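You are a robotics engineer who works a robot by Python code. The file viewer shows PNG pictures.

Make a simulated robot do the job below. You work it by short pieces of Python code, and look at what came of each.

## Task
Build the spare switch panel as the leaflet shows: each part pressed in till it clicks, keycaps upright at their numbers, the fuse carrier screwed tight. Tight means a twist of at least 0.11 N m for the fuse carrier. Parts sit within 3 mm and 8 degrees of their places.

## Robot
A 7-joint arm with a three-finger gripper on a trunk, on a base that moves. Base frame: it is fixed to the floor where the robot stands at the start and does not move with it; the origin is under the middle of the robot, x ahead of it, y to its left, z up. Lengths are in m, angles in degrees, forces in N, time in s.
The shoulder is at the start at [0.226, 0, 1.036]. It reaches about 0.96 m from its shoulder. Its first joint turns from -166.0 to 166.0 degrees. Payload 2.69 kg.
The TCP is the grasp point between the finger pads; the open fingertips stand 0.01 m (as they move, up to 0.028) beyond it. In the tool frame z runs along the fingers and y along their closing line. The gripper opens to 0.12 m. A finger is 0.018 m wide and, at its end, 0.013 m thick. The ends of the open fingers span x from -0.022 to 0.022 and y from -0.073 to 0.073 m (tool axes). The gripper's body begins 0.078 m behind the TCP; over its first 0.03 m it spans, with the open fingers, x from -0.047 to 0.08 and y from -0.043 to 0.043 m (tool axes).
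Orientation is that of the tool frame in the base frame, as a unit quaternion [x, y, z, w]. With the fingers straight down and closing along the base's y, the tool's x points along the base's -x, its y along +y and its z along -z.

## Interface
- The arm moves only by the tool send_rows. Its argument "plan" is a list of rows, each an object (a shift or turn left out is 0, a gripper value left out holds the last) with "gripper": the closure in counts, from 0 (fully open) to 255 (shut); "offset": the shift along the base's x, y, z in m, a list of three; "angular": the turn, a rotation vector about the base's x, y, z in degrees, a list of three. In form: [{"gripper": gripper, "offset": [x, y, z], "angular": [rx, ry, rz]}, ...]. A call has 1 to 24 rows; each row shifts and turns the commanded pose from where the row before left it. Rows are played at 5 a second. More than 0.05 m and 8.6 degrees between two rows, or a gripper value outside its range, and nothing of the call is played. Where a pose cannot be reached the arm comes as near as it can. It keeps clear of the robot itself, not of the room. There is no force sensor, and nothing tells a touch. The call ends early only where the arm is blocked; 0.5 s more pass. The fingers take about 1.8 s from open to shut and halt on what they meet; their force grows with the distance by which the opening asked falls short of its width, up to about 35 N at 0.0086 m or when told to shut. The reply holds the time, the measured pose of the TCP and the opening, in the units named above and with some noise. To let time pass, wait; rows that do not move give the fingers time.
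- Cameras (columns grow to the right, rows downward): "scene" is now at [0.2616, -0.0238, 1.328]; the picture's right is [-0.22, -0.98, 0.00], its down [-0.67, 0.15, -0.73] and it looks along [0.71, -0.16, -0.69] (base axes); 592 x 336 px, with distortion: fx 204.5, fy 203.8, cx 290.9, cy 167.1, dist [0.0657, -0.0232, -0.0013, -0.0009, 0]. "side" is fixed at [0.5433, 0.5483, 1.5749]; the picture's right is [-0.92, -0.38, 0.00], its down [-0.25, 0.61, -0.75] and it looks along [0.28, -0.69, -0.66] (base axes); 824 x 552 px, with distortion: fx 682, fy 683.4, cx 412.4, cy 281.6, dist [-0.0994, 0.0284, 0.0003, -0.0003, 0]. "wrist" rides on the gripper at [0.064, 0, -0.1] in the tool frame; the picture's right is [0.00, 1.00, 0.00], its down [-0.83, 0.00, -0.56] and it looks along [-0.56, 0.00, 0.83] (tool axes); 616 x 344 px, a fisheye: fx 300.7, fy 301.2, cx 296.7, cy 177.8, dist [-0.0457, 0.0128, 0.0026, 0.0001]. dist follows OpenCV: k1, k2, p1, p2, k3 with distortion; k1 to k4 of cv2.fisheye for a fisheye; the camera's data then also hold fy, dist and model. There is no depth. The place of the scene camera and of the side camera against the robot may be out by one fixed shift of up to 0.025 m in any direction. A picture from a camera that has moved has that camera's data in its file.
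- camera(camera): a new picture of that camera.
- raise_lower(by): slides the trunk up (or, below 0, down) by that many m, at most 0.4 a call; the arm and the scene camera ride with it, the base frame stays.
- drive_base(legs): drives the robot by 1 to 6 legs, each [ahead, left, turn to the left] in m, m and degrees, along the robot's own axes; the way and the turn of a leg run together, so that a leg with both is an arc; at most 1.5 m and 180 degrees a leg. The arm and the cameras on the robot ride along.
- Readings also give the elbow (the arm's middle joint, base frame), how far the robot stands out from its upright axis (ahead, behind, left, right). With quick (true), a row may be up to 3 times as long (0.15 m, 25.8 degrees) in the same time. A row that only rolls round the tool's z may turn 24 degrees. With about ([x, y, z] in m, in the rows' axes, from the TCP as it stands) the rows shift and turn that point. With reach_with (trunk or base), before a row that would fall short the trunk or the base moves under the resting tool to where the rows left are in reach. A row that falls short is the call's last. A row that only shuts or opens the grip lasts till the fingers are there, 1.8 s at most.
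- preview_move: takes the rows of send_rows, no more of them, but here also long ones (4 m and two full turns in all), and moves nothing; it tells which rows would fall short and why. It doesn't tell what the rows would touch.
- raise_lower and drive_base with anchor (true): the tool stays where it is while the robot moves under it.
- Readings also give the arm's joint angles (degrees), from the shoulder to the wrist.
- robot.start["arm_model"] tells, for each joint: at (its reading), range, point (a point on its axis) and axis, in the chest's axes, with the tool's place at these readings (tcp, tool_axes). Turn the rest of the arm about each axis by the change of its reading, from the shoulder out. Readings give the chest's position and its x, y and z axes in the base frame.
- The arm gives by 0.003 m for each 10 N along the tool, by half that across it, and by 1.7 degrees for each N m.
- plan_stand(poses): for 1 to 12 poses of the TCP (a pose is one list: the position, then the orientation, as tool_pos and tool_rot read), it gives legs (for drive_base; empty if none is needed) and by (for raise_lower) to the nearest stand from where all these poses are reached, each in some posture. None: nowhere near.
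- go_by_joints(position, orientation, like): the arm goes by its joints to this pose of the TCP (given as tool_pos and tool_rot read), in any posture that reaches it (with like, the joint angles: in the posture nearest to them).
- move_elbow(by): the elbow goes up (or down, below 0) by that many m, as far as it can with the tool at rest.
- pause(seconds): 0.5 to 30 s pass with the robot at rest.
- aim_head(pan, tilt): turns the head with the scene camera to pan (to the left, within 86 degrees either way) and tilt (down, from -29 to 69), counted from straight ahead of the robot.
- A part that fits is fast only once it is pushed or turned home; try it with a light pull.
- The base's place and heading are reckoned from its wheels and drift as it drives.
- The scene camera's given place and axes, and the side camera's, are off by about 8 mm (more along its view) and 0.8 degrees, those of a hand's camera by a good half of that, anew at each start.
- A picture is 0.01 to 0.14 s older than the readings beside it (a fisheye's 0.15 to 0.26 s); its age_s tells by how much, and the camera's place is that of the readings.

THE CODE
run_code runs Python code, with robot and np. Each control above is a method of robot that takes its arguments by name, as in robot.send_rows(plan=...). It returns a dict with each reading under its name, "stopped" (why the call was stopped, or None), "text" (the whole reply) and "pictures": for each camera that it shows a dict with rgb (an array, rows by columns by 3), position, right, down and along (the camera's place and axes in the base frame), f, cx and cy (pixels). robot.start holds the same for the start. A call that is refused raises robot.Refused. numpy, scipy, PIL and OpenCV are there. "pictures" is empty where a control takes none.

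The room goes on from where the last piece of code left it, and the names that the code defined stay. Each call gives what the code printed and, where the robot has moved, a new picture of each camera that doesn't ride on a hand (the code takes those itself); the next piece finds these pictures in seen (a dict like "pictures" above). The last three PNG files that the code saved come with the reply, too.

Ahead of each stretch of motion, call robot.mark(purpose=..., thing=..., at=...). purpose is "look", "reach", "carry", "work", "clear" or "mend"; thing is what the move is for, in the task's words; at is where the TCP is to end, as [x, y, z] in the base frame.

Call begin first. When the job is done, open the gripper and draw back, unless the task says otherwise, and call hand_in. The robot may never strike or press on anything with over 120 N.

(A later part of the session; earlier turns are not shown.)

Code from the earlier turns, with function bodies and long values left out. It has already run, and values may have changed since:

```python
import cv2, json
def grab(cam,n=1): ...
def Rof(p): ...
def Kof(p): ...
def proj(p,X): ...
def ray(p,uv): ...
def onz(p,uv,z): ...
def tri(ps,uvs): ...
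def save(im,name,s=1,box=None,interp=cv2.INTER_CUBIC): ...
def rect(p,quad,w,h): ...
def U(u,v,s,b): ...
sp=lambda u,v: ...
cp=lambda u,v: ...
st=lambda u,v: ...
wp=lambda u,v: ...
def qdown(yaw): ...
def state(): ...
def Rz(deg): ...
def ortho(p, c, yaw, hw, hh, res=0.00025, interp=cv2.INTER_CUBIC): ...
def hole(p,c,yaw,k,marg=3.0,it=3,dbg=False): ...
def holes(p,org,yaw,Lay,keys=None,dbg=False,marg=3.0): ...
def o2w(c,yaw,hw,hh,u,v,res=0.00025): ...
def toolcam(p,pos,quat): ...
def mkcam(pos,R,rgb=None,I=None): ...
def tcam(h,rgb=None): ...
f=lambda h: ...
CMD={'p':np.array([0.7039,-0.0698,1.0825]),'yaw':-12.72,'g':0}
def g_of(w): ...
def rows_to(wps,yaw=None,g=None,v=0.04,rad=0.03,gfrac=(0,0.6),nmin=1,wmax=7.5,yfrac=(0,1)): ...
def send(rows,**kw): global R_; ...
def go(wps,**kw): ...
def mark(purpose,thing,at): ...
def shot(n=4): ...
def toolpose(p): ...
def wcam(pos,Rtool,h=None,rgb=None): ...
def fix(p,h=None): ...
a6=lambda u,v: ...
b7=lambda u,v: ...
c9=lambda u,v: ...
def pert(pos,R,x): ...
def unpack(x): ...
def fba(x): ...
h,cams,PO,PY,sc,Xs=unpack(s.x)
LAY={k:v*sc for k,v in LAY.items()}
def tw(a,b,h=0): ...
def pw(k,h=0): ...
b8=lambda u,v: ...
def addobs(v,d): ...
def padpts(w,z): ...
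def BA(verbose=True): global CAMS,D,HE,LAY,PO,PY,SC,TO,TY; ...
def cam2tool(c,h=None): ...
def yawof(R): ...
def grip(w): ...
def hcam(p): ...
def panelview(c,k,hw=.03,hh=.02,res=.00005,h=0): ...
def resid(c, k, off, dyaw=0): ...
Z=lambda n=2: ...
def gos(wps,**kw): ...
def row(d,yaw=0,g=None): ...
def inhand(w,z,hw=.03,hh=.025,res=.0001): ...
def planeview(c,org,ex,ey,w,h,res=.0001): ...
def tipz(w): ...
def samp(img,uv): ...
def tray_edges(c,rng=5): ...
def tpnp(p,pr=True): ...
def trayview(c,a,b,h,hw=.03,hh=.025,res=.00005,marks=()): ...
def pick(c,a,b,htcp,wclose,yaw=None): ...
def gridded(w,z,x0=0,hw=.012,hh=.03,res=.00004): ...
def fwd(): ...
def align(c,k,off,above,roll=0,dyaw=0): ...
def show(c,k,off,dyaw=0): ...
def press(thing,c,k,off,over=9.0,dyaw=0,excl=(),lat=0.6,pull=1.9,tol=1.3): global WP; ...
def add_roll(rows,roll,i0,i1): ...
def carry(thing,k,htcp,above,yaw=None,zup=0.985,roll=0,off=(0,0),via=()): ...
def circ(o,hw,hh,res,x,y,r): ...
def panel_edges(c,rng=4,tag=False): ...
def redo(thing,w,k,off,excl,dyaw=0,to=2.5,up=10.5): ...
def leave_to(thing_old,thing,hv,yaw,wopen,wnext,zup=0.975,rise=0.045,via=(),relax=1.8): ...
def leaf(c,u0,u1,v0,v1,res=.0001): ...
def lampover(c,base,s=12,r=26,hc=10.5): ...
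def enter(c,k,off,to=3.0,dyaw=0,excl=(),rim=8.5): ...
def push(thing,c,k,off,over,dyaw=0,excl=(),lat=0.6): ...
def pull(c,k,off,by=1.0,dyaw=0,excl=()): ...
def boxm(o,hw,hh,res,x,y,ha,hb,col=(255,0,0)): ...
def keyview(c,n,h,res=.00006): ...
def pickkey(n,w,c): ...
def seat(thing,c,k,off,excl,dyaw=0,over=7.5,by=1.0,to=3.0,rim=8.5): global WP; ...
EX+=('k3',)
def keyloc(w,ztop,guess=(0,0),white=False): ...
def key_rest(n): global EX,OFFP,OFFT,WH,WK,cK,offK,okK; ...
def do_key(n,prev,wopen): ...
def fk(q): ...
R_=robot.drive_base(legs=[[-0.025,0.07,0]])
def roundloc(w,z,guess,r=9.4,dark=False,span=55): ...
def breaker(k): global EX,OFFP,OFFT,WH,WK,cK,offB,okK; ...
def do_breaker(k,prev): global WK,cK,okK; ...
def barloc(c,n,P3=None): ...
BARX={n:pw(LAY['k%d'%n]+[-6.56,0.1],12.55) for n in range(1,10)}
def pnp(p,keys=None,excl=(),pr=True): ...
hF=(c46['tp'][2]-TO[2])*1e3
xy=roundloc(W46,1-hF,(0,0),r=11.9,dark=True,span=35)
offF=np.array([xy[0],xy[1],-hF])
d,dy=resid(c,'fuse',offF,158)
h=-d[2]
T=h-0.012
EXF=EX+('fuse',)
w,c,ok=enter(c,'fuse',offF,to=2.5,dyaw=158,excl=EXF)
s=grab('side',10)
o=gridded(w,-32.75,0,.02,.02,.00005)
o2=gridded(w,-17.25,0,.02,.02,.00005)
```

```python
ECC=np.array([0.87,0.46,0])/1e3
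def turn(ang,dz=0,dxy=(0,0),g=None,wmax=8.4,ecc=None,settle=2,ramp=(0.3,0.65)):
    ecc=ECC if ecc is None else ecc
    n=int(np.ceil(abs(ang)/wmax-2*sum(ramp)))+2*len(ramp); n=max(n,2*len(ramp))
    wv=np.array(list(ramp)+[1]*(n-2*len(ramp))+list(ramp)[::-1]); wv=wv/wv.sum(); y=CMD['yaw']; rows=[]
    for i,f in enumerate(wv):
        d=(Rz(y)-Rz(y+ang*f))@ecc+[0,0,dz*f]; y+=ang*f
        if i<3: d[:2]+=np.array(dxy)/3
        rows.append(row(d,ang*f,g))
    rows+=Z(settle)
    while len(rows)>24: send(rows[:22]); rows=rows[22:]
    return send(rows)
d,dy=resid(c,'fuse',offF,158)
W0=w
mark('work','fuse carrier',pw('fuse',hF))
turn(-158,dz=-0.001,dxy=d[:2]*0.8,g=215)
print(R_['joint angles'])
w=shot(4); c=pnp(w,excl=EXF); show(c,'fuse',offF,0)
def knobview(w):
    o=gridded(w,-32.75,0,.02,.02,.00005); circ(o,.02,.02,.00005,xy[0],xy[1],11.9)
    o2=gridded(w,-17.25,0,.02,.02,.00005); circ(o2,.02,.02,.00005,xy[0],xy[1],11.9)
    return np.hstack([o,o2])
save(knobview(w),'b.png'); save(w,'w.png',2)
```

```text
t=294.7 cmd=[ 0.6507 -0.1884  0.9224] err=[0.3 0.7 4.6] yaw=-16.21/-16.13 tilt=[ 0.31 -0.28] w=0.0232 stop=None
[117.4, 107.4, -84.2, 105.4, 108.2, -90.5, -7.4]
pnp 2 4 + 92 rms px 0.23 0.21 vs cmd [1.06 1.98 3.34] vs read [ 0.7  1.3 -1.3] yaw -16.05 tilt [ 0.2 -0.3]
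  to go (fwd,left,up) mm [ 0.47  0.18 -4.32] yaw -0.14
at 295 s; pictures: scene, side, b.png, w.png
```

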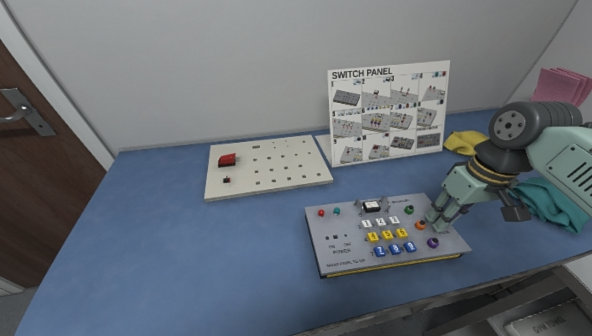

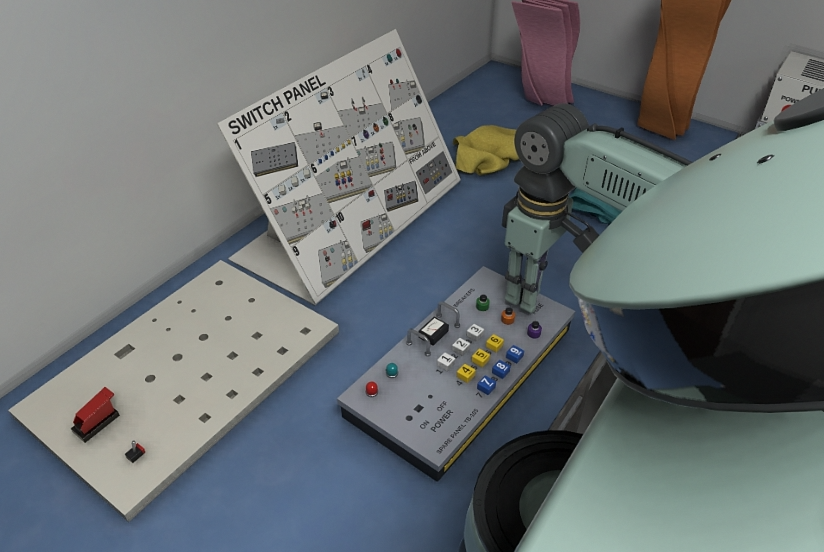

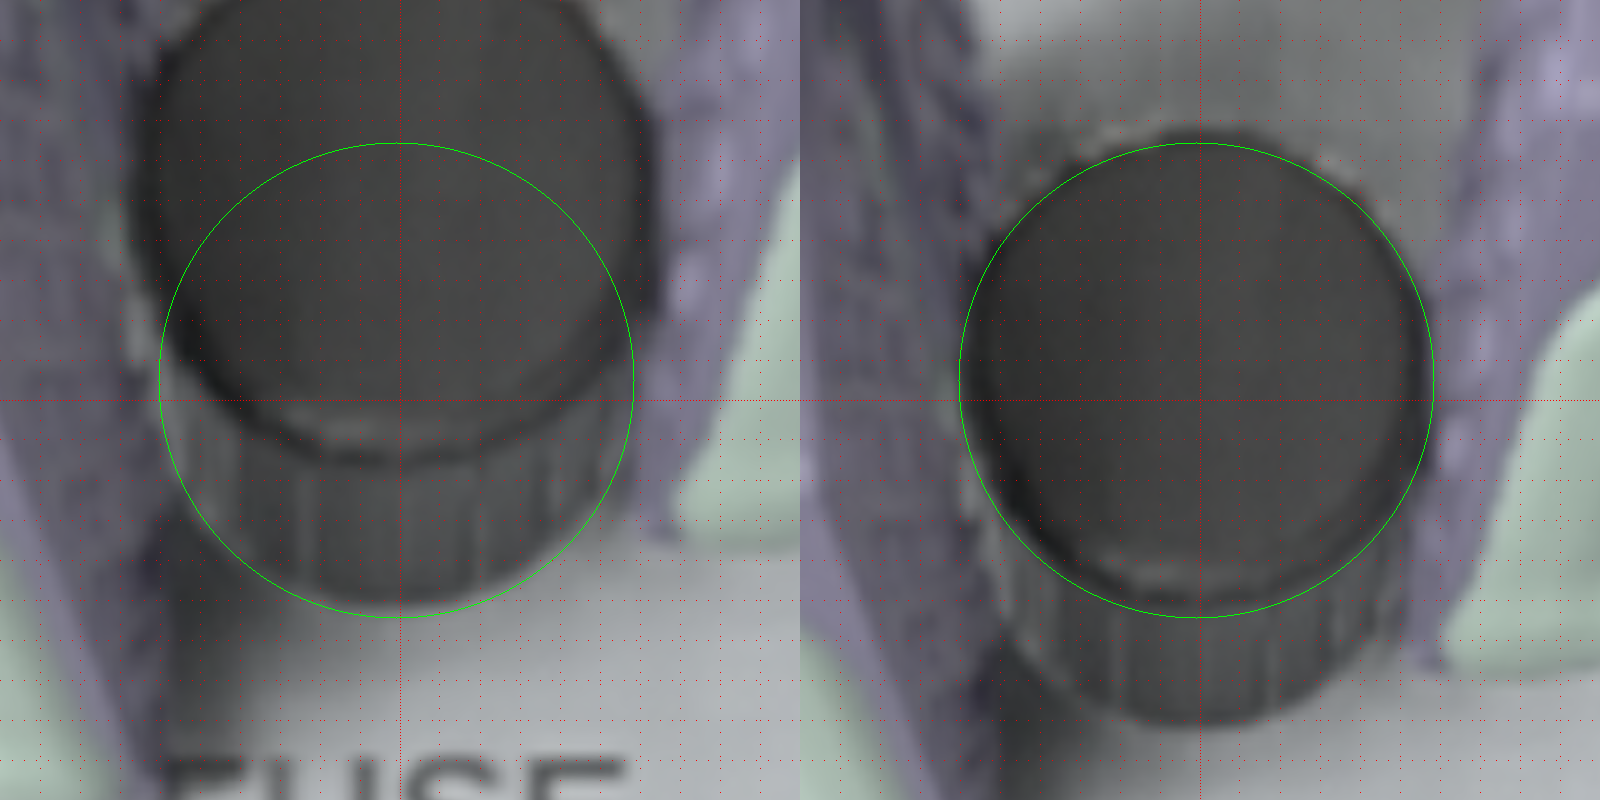

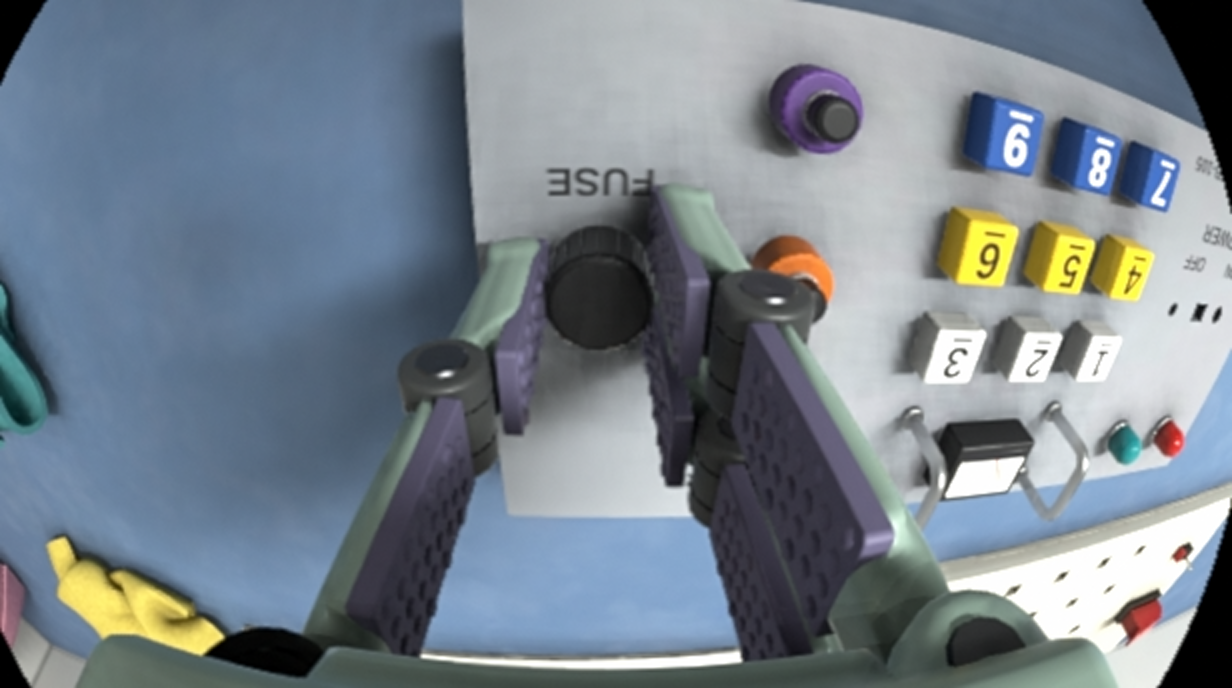

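```python
print(LAY['orange']-LAY['fuse'],LAY['purple']-LAY['fuse'])
d,dy=resid(c,'fuse',offF,0); W1=w
turn(-170,dz=-0.001,dxy=d[:2]*0.5)
print(R_['joint angles'],R_["joints allow a turn about the tool's z of"])
w=shot(4); c=pnp(w,excl=EXF); show(c,'fuse',offF,190)
save(knobview(w),'b.png'); save(w,'w.png',2)
s=grab('side',10)
save(255*(np.clip(s['rgb'],0,255)/255)**0.6,'a.png',12,(495,255,565,325))
```

```text
[ 0.0148 46.954 ] [-43.223   47.0242]
t=299.5 cmd=[ 0.6528 -0.1877  0.9214] err=[0.1 0.2 4.6] yaw=176.10/-183.69 tilt=[-0.12 -0.23] w=0.0232 stop=None
t=300.2 cmd=[ 0.6528 -0.1878  0.9214] err=[0.2 0.3 4.5] yaw=173.58/-186.13 tilt=[-0.36 -0.32] w=0.0232 stop=None
[117.0, 110.0, -86.6, 105.5, 109.8, -88.0, 162.3] [10.0, -330.0]
pnp 0 4 + 44 rms px 0.17 0.14 vs cmd [1.66 1.32 3.2 ] vs read [ 1.5  1.  -1.3] yaw 174.15 tilt [-0.2  -0.11]
  to go (fwd,left,up) mm [ 0.03 -0.05 -3.19] yaw -0.34
at 300 s; pictures: scene, side, b.png, w.png, a.png
```

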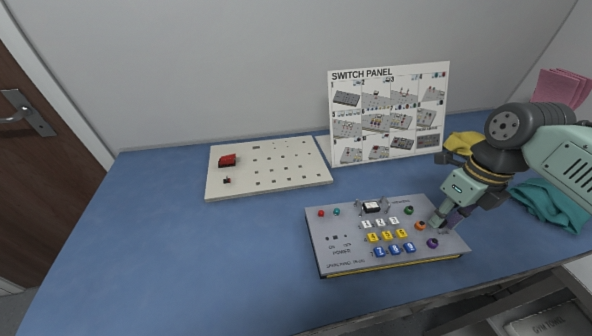

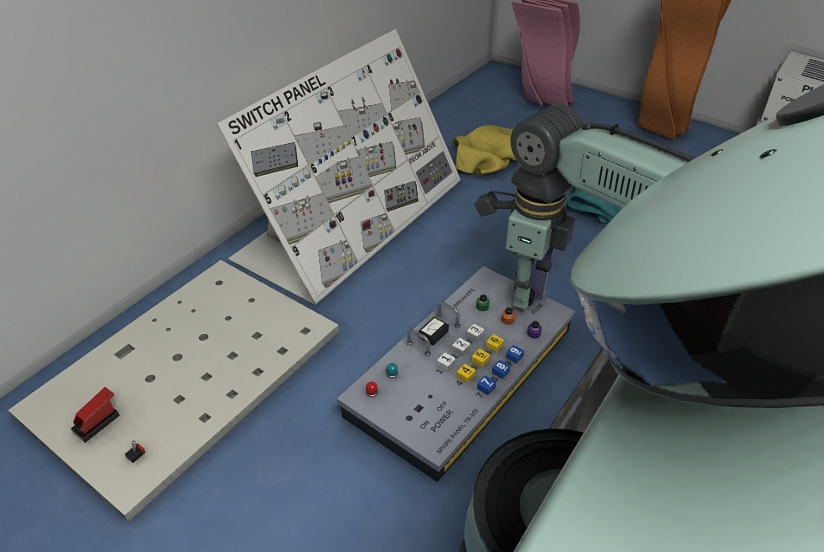

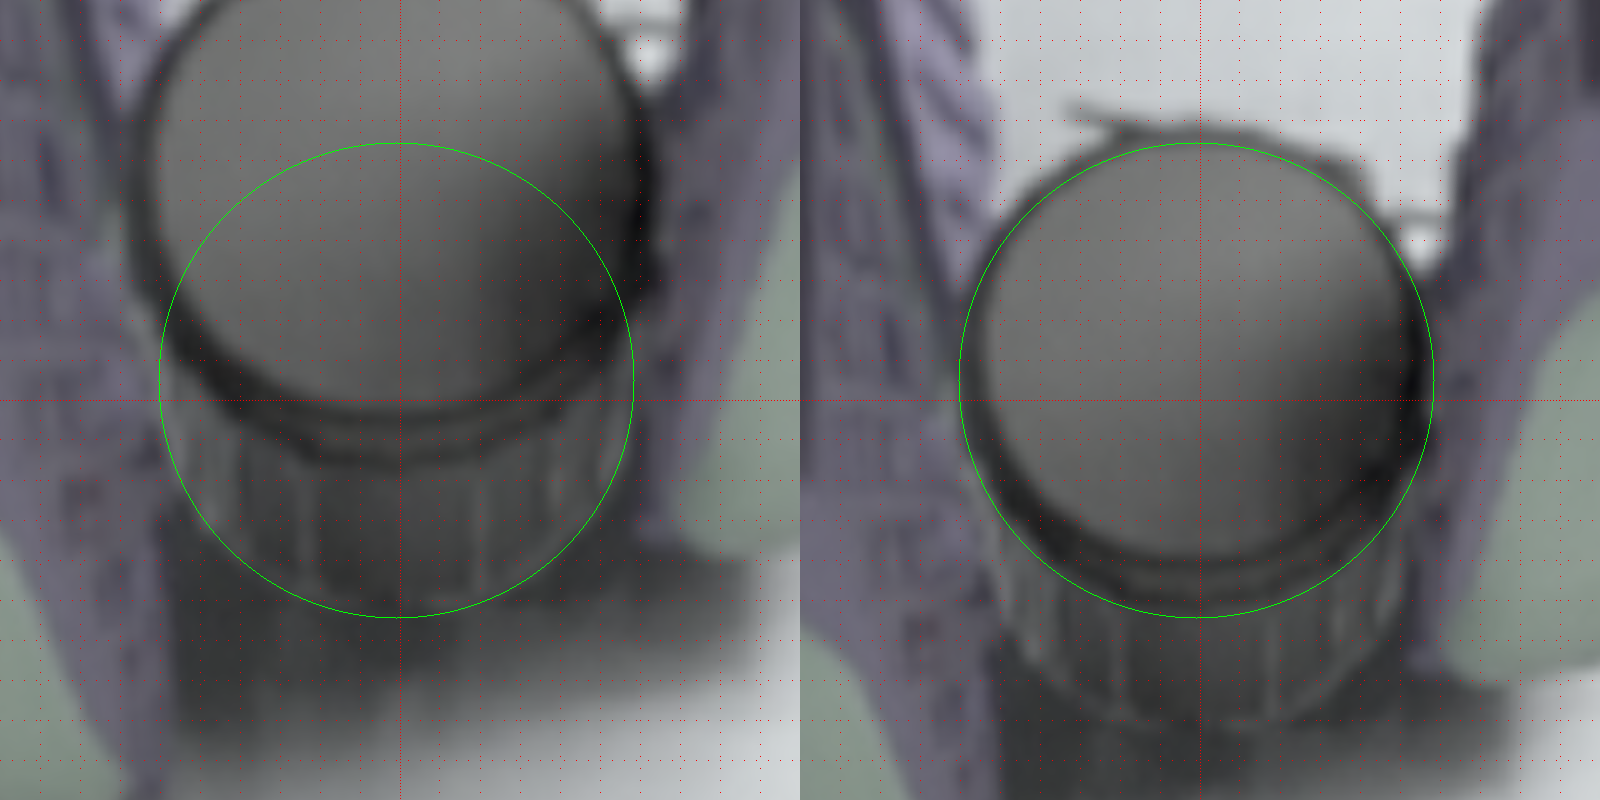

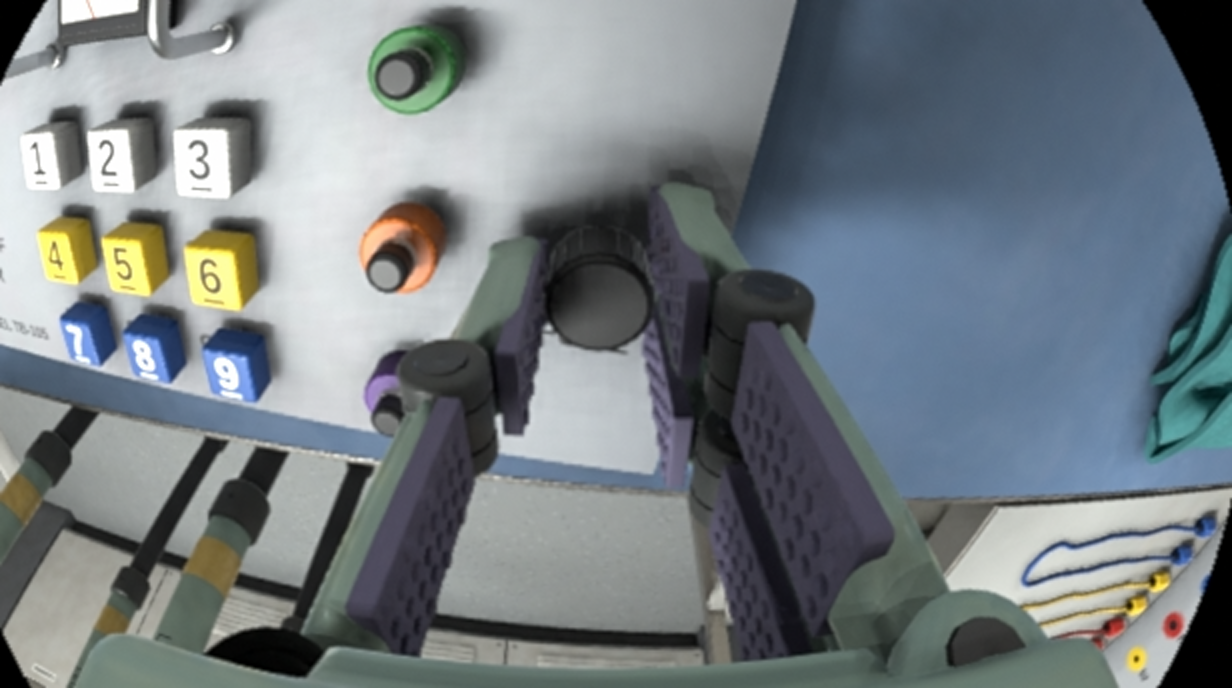

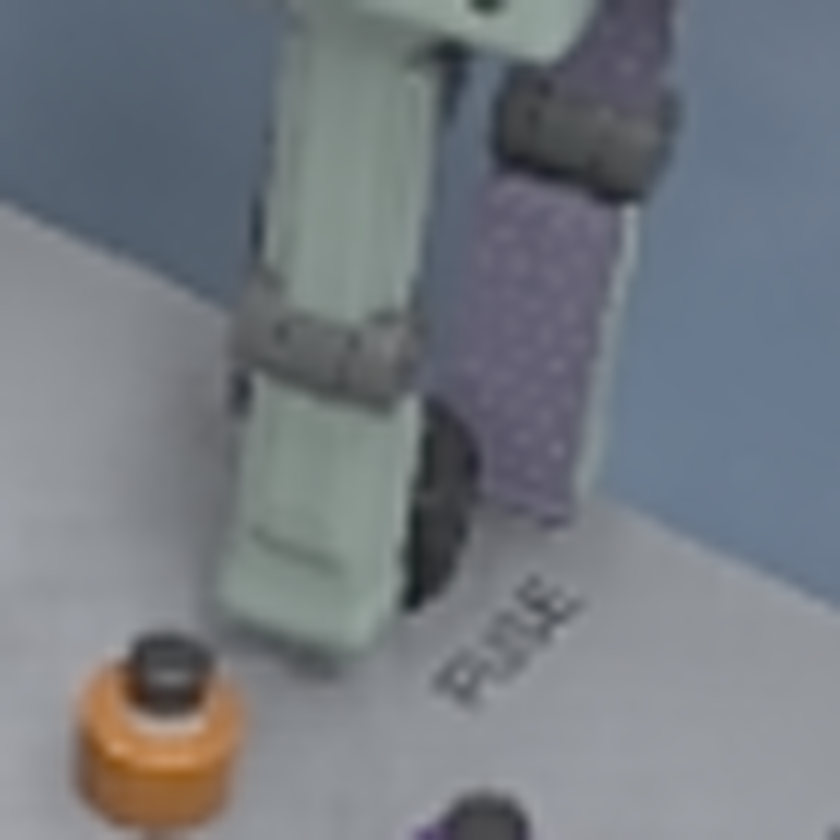

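```python
def rewind(ang,c,up=0.004,wopen=0.028):
    dz=c['tp'][2]-CMD['p'][2]-0.0001
    e=Rz(CMD['yaw'])@ECC
    n=int(np.ceil(ang/23.5-2*(0.3+0.7)))+4; wv=np.array([.3,.7]+[1]*(n-4)+[.7,.3]); wv=wv/wv.sum()*ang
    rows=[row([0,0,dz]),{'gripper':g_of(wopen)},row([e[0],e[1],up])]+[{'angular':[0,0,round(float(a),4)]} for a in wv]
    e2=Rz(CMD['yaw']+ang)@ECC
    rows+=[row([-e2[0],-e2[1],-up])]+Z(2)
    print(len(rows),wv.max())
    return send(rows)
W2=w
mark('work','fuse carrier',pw('fuse',hF+3.2))
rewind(328,c)
print(R_['joint angles'])
w=shot(3); c=pnp(w,excl=EXF); d=show(c,'fuse',offF,158)
save(knobview(w),'b.png'); save(w,'w.png',2)
```

```text
22 23.428571428571427
t=304.8 cmd=[ 0.6529 -0.1883  0.9245] err=[1.1 1.2 1.4] yaw=141.82/141.87 tilt=[-0.36  0.  ] w=0.0282 stop=None
[115.0, 97.7, -77.1, 104.9, 101.0, -100.6, -162.7]
pnp 3 0 + 101 rms px 0.12 0.11 vs cmd [2.56 1.32 0.37] vs read [ 1.4  0.1 -1. ] yaw 142.08 tilt [-0.26  0.  ]
  to go (fwd,left,up) mm [-0.95 -0.4  -3.46] yaw -0.27
at 305 s; pictures: scene, side, b.png, w.png
```

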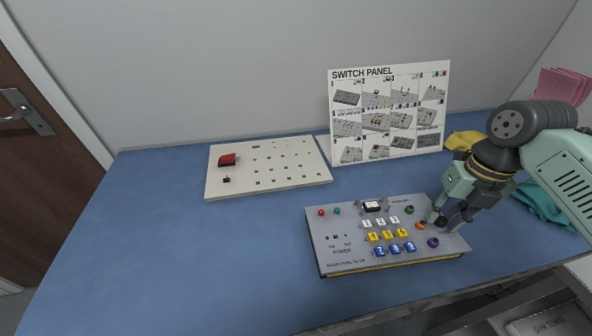

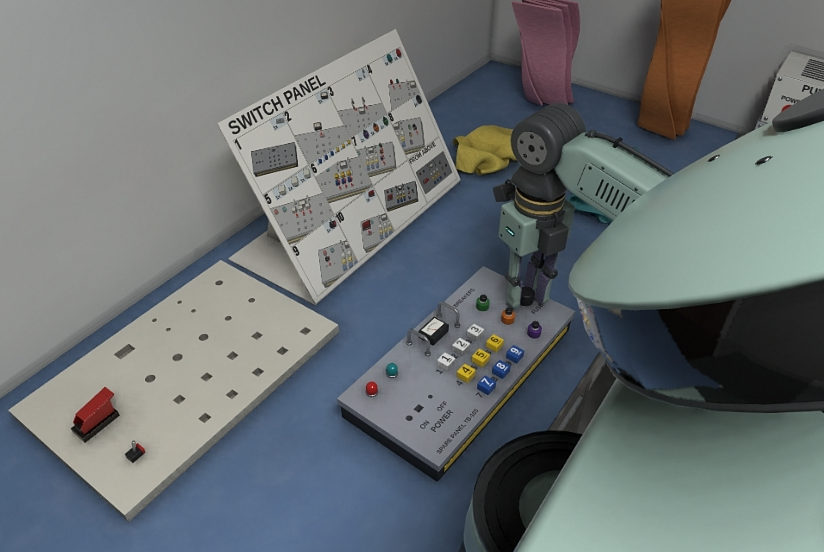

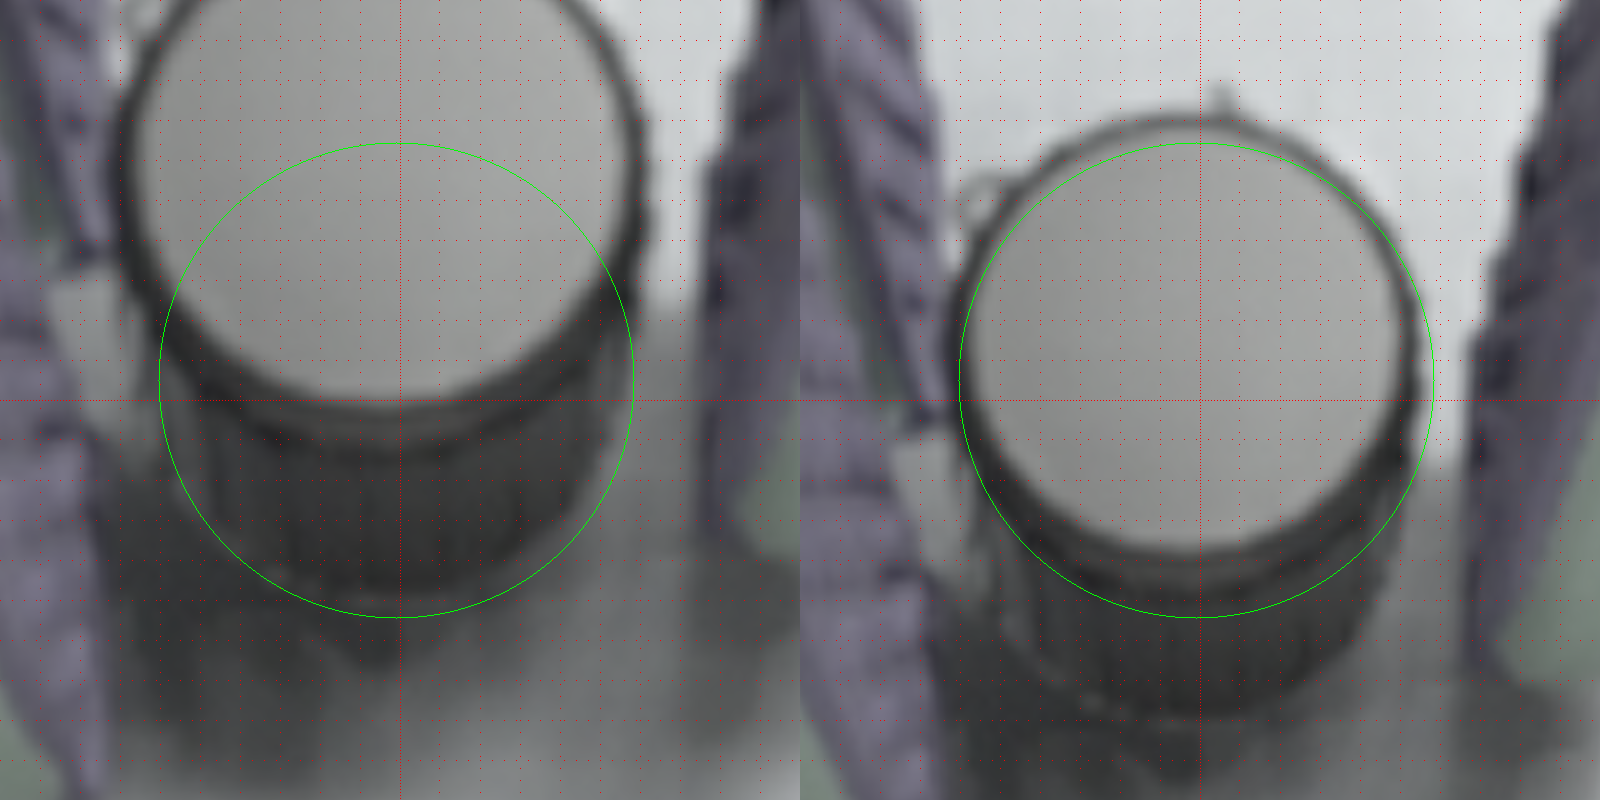

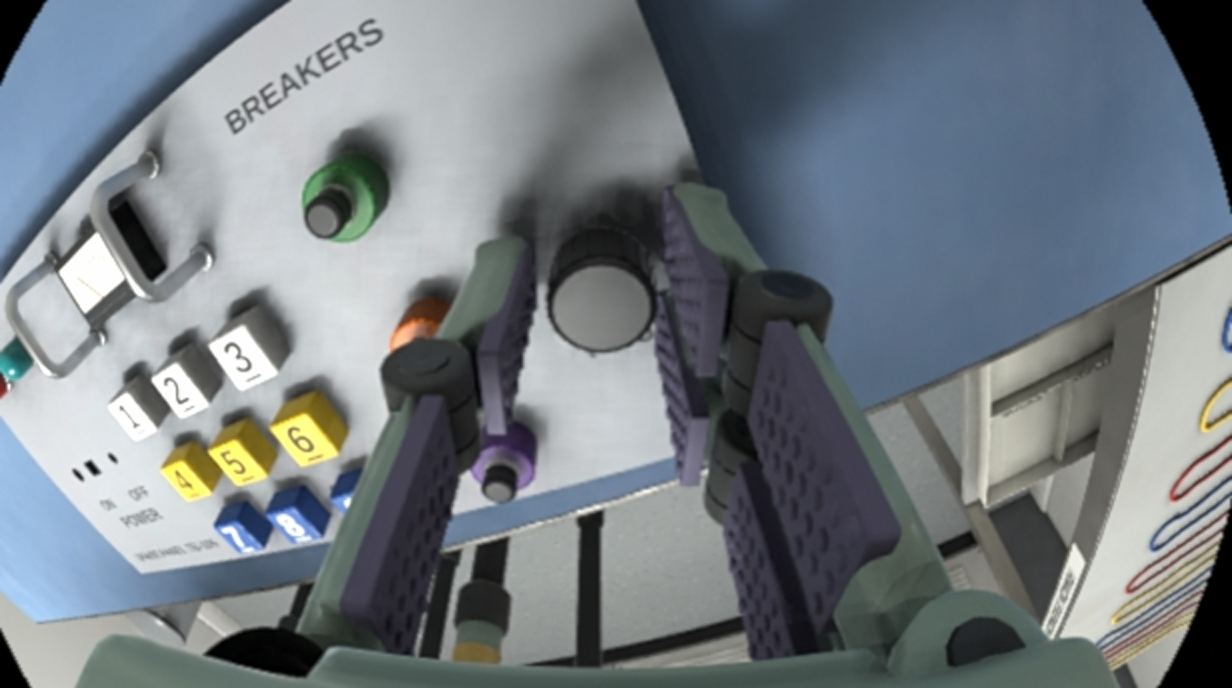

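```python
d,dy=resid(c,'fuse',offF,158)
send([row([d[0]*.75,d[1]*.75,-0.0003]),{'gripper':215}]+Z(2))
WA=shot(4); cA=pnp(WA,excl=EXF); show(cA,'fuse',offF,158)
turn(-328,dz=-0.0032)
print(R_['joint angles'])
w=shot(4); c=pnp(w,excl=EXF); show(c,'fuse',offF,190)
def ribs(w,cx=None,r=11.8,z0=-31,z1=-20):
    cx=xy if cx is None else cx
    th=np.radians(np.arange(180-75,180+75,.15)); zs=np.arange(z1+3,z0-3,-.05)
    X=np.stack([cx[0]+r*np.cos(th)[None]+0*zs[:,None],cx[1]+r*np.sin(th)[None]+0*zs[:,None],zs[:,None]+0*th[None]],-1)/1e3
    m=proj(hcam(w),X).astype(np.float32); o=cv2.remap(w['rgb'].astype(np.float32),m[...,0],m[...,1],cv2.INTER_CUBIC).mean(2)
    lo,hi=np.percentile(o[90:250,150:-150],[1,99]); o=np.clip((o-lo)/(hi-lo)*200+25,0,255); o=np.stack([o]*3,-1); o[:20,::100]=(255,0,0); return o
save(np.vstack([ribs(W2),ribs(WA),ribs(w)]),'a.png')
save(np.vstack([knobview(WA),knobview(w)]),'b.png',0.75)
```

```text
t=305.9 cmd=[ 0.6521 -0.1884  0.9242] err=[-0.2 -0.9  2.2] yaw=141.83/141.87 tilt=[-0.32  0.11] w=0.0229 stop=None
pnp 3 0 + 102 rms px 0.10 0.11 vs cmd [2.2  1.52 0.81] vs read [ 2.4  2.4 -1.4] yaw 141.97 tilt [-0.24  0.03]
  to go (fwd,left,up) mm [ 0.15 -0.22 -3.6 ] yaw -0.17
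t=310.7 cmd=[ 0.6501 -0.1882  0.9225] err=[ 1.1 -0.1  3.2] yaw=-30.49/-30.35 tilt=[ 0.46 -0.48] w=0.0229 stop=None
t=315.1 cmd=[ 0.652  -0.1879  0.921 ] err=[0.5 0.1 3.8] yaw=173.46/-186.13 tilt=[-0.35 -0.09] w=0.0229 stop=None
[116.9, 108.9, -86.0, 105.4, 109.1, -89.0, 162.8]
pnp 0 2 + 43 rms px 0.36 0.12 vs cmd [1.84 1.36 1.68] vs read [ 1.4  1.3 -2.1] yaw 173.69 tilt [-0.26 -0.11]
  to go (fwd,left,up) mm [ 0.62  0.16 -1.28] yaw 0.12
at 315 s; pictures: scene, side, a.png, b.png
```

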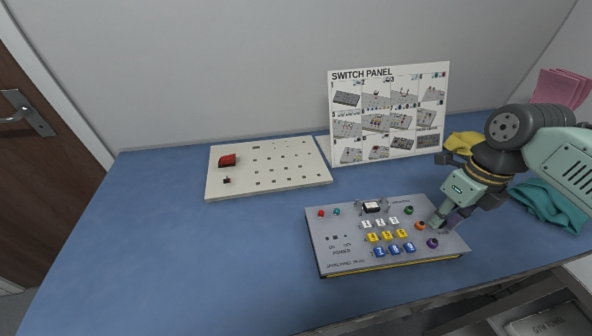

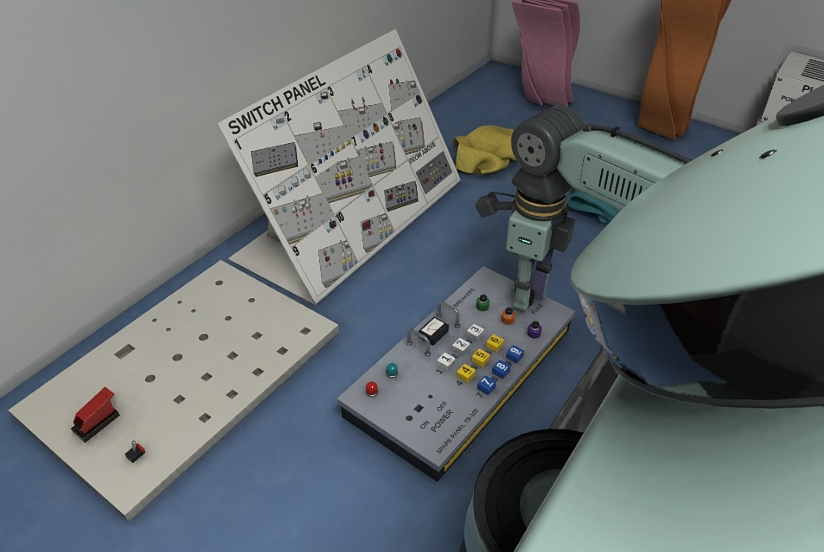

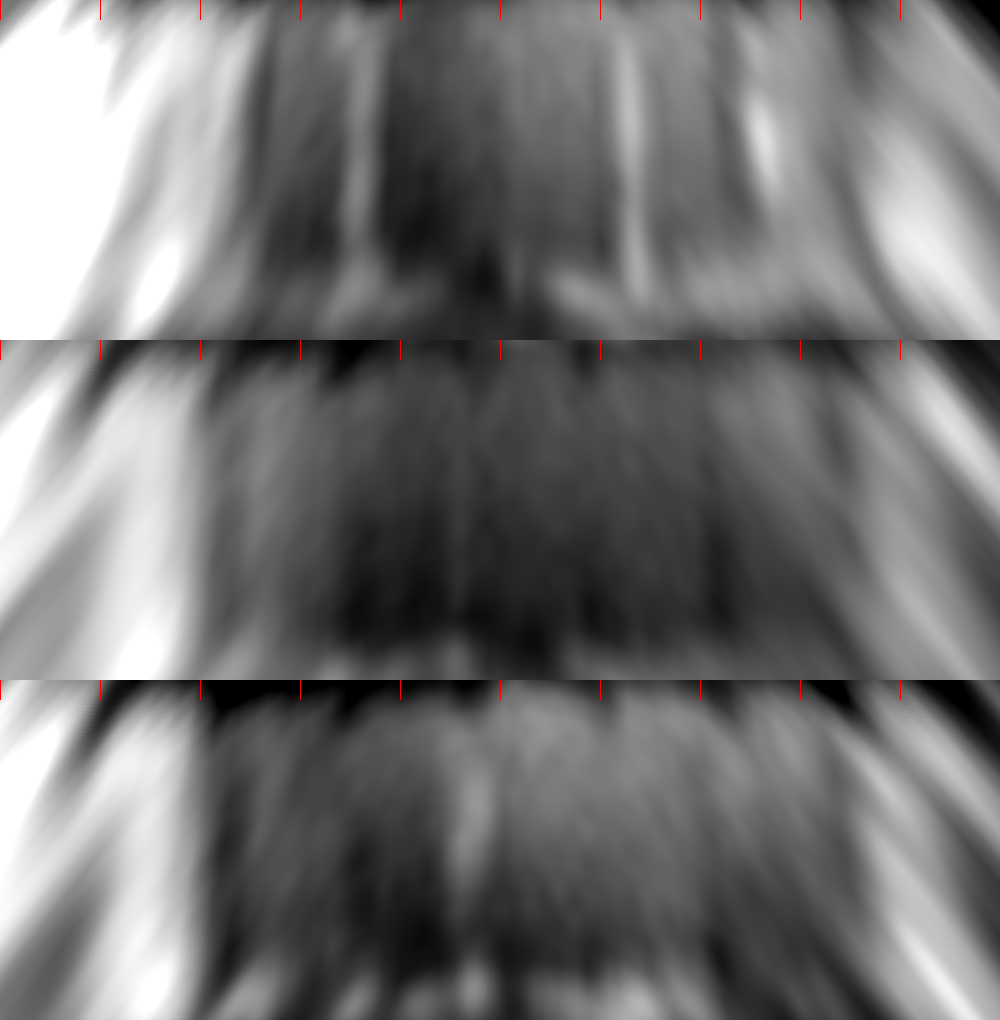

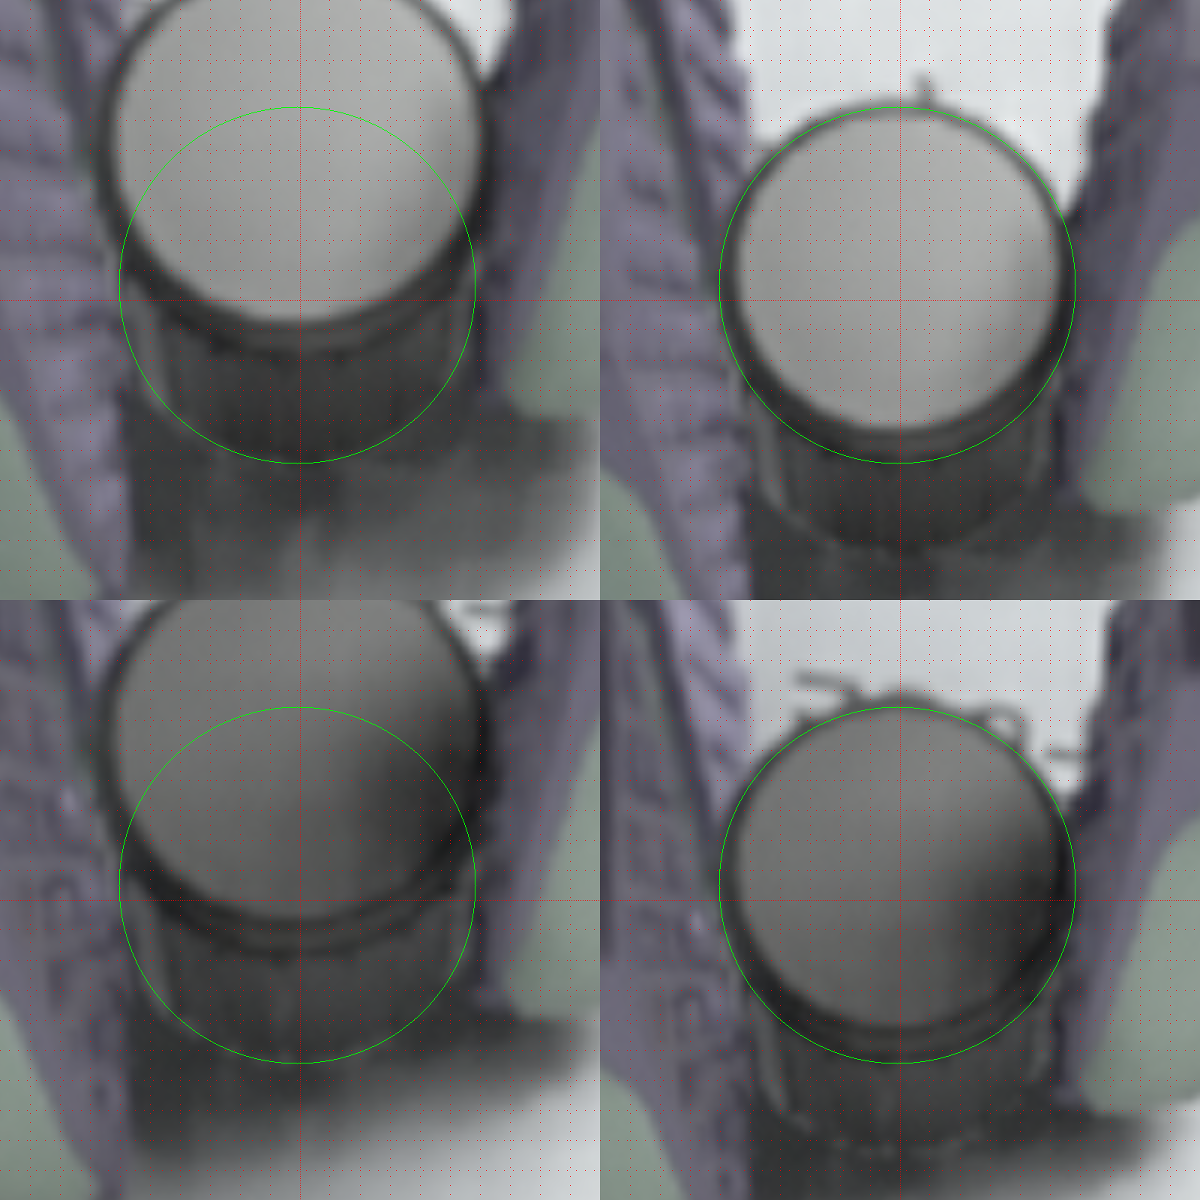

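```python
W3=w
mark('work','fuse carrier',pw('fuse',hF+0.9))
c['tp']=c['tp']-[0,0,0.0008]
rewind(328,c,up=0.005)
w=shot(3); c=pnp(w,excl=EXF); d=show(c,'fuse',offF,158)
d,dy=resid(c,'fuse',offF,158)
send([row([d[0]*.75,d[1]*.75,d[2]+0.0006]),{'gripper':214}]+Z(2))
WA=shot(6); cA=pnp(WA,excl=EXF); show(cA,'fuse',offF,158)
turn(-165,dz=-0.0012)
print(R_['joint angles'])
w=shot(6); c=pnp(w,excl=EXF); show(c,'fuse',offF,-7)
save(np.vstack([ribs(W3),ribs(WA),ribs(w)]),'a.png')
save(np.vstack([knobview(WA),knobview(w)]),'b.png',0.75)
```

```text
22 23.428571428571427
t=319.8 cmd=[ 0.6521 -0.1884  0.9218] err=[0.6 0.9 0. ] yaw=141.57/141.87 tilt=[-0.32  0.11] w=0.0281 stop=None
pnp 3 0 + 99 rms px 0.12 0.10 vs cmd [ 2.97  1.77 -1.2 ] vs read [ 2.4  0.9 -1.2] yaw 141.95 tilt [-0.25  0.02]
  to go (fwd,left,up) mm [-0.51 -0.67  0.82] yaw -0.14
t=320.9 cmd=[ 0.6516 -0.1888  0.9232] err=[ 1.   0.8 -0.6] yaw=141.57/141.87 tilt=[-0.29  0.22] w=0.0233 stop=None
pnp 3 0 + 98 rms px 0.09 0.11 vs cmd [ 3.01  1.63 -1.34] vs read [ 2.   0.8 -0.8] yaw 141.85 tilt [-0.19  0.05]
  to go (fwd,left,up) mm [-0.23 -0.06 -0.46] yaw -0.05
t=325.8 cmd=[ 0.6496 -0.1887  0.922 ] err=[1.3 1.  0.1] yaw=-23.32/-23.13 tilt=[ 0.34 -0.07] w=0.0233 stop=None
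[117.4, 108.1, -85.3, 105.6, 108.7, -89.2, -0.7]
pnp 1 4 + 68 rms px 0.24 0.15 vs cmd [ 2.6   2.03 -1.43] vs read [ 1.3  1.  -1.5] yaw -23.08 tilt [0.24 0.  ]
  to go (fwd,left,up) mm [-0.08  0.25  0.82] yaw -0.11
at 326 s; pictures: scene, side, a.png, b.png
```

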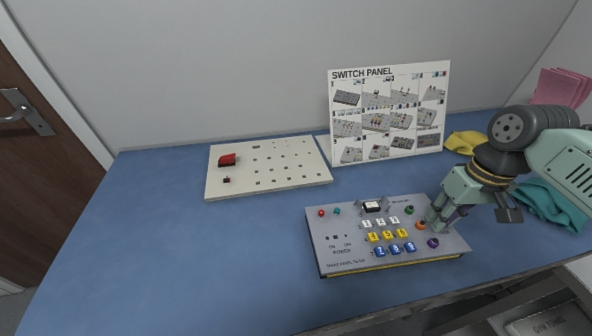

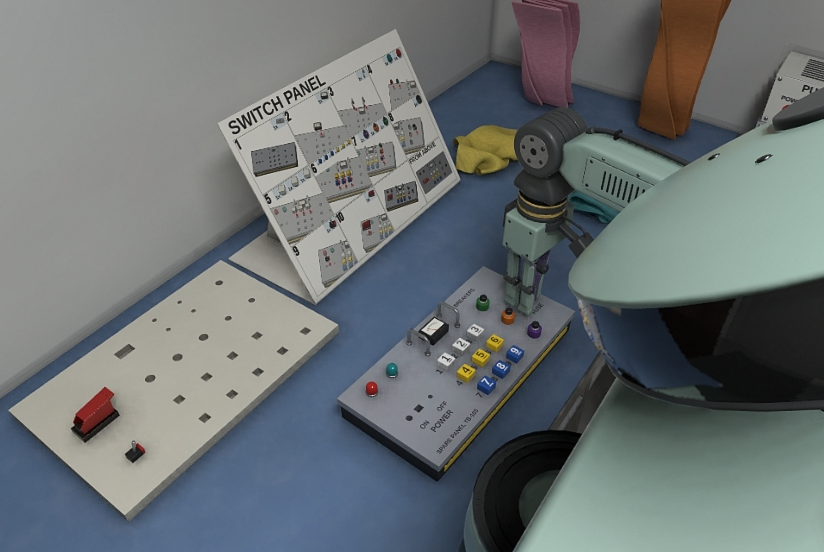

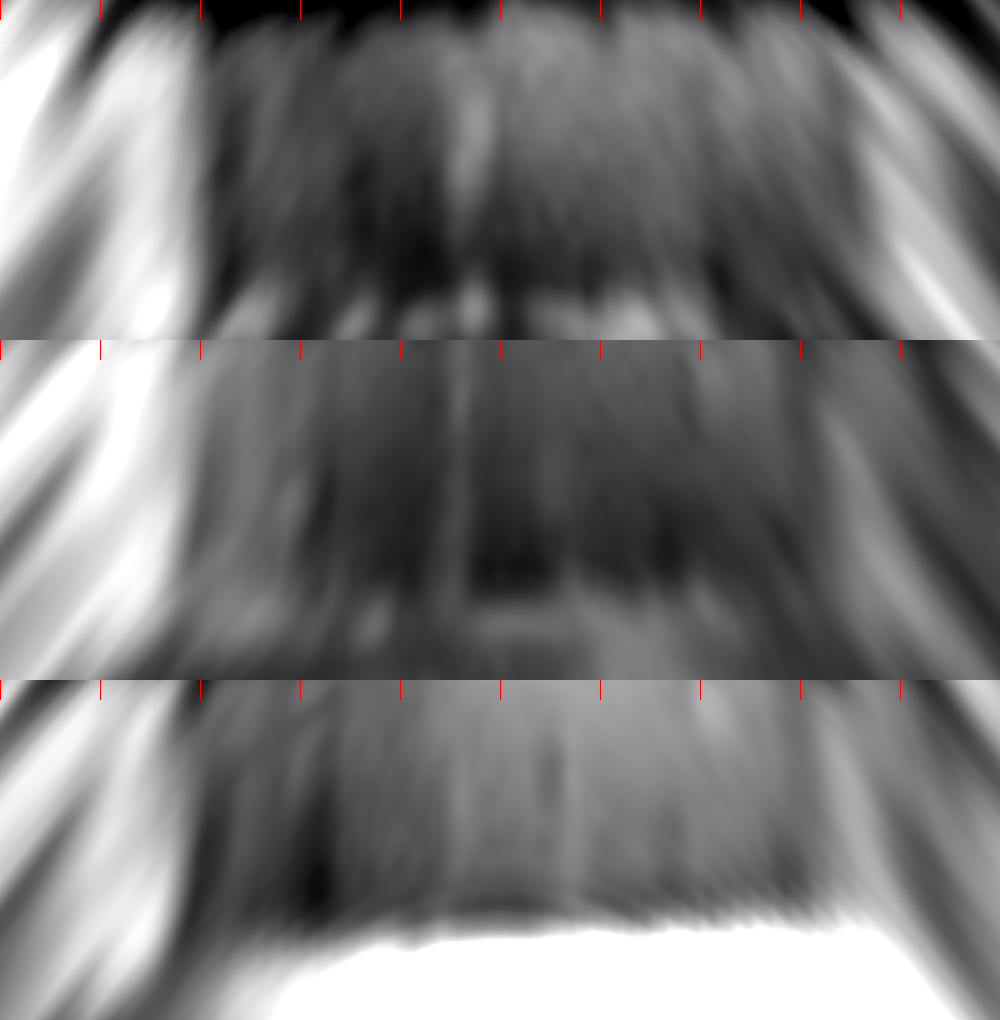

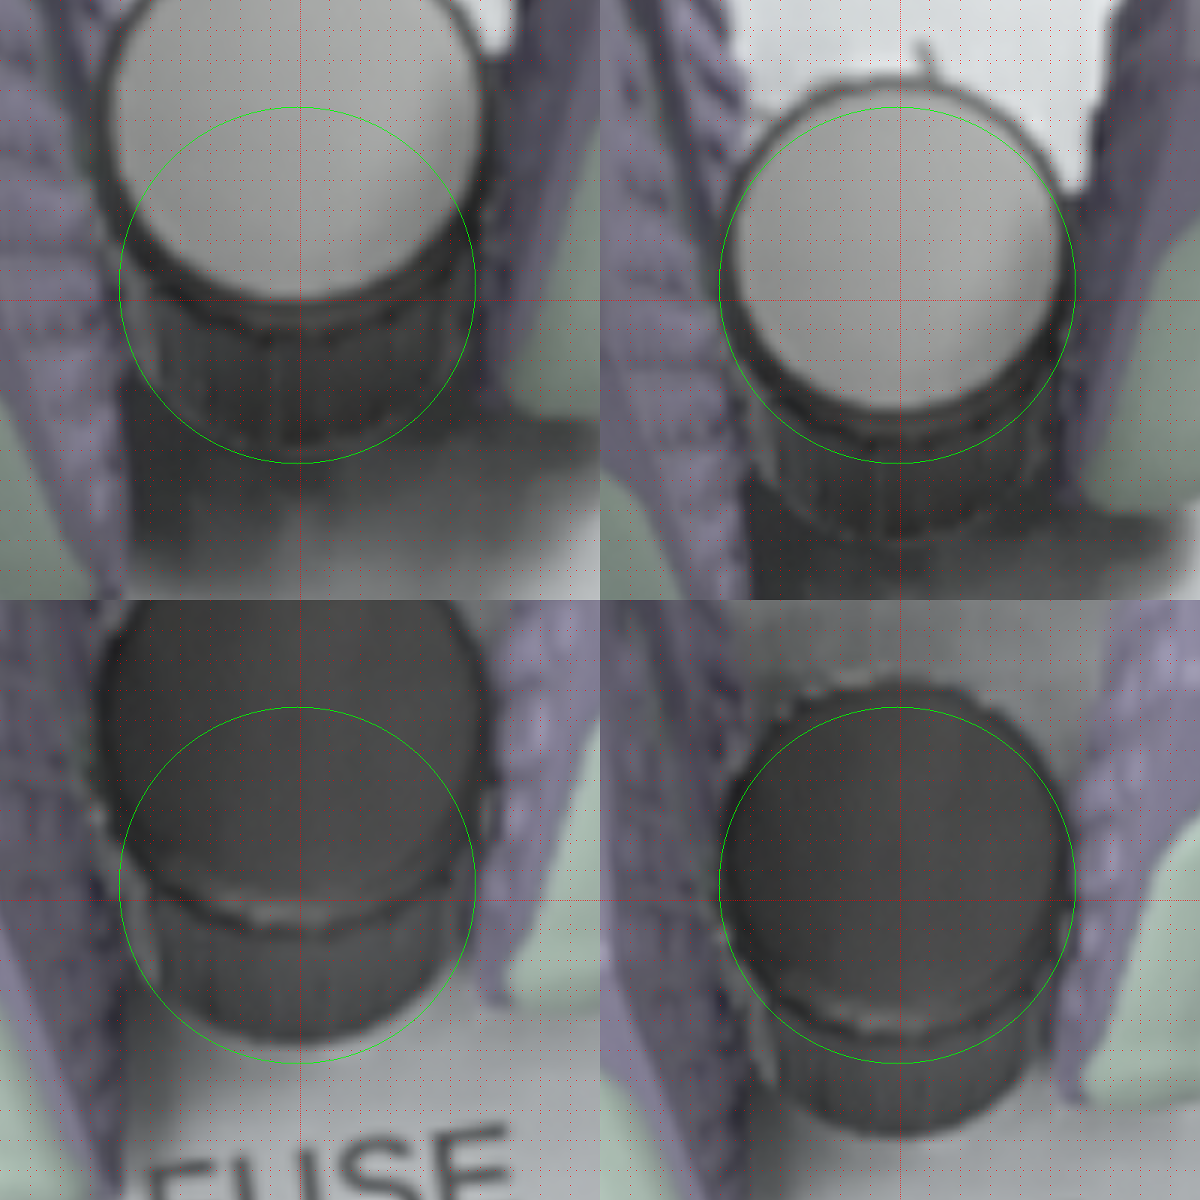

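```python
W4=w
turn(-163,dz=-0.0011)
print(R_['joint angles'])
w=shot(6); c=pnp(w,excl=EXF); show(c,'fuse',offF,190)
save(np.vstack([ribs(WA,z0=-29,z1=-18),ribs(W4,z0=-29,z1=-18),ribs(w,z0=-29,z1=-18)]),'a.png')
save(np.vstack([knobview(WA),knobview(w)]),'b.png',0.75)
```

```text
t=330.7 cmd=[ 0.6515 -0.1882  0.9209] err=[ 1.1  0.1 -0.1] yaw=173.46/-186.13 tilt=[ 0. -0.] w=0.0233 stop=None
[117.1, 108.4, -86.2, 105.6, 108.8, -88.6, 162.7]
pnp 0 3 + 41 rms px 0.10 0.08 vs cmd [ 2.57  1.63 -1.07] vs read [ 1.5  1.5 -1. ] yaw 173.76 tilt [0.08 0.13]
  to go (fwd,left,up) mm [0.22 0.01 1.57] yaw 0.04
at 331 s; pictures: scene, side, a.png, b.png
```

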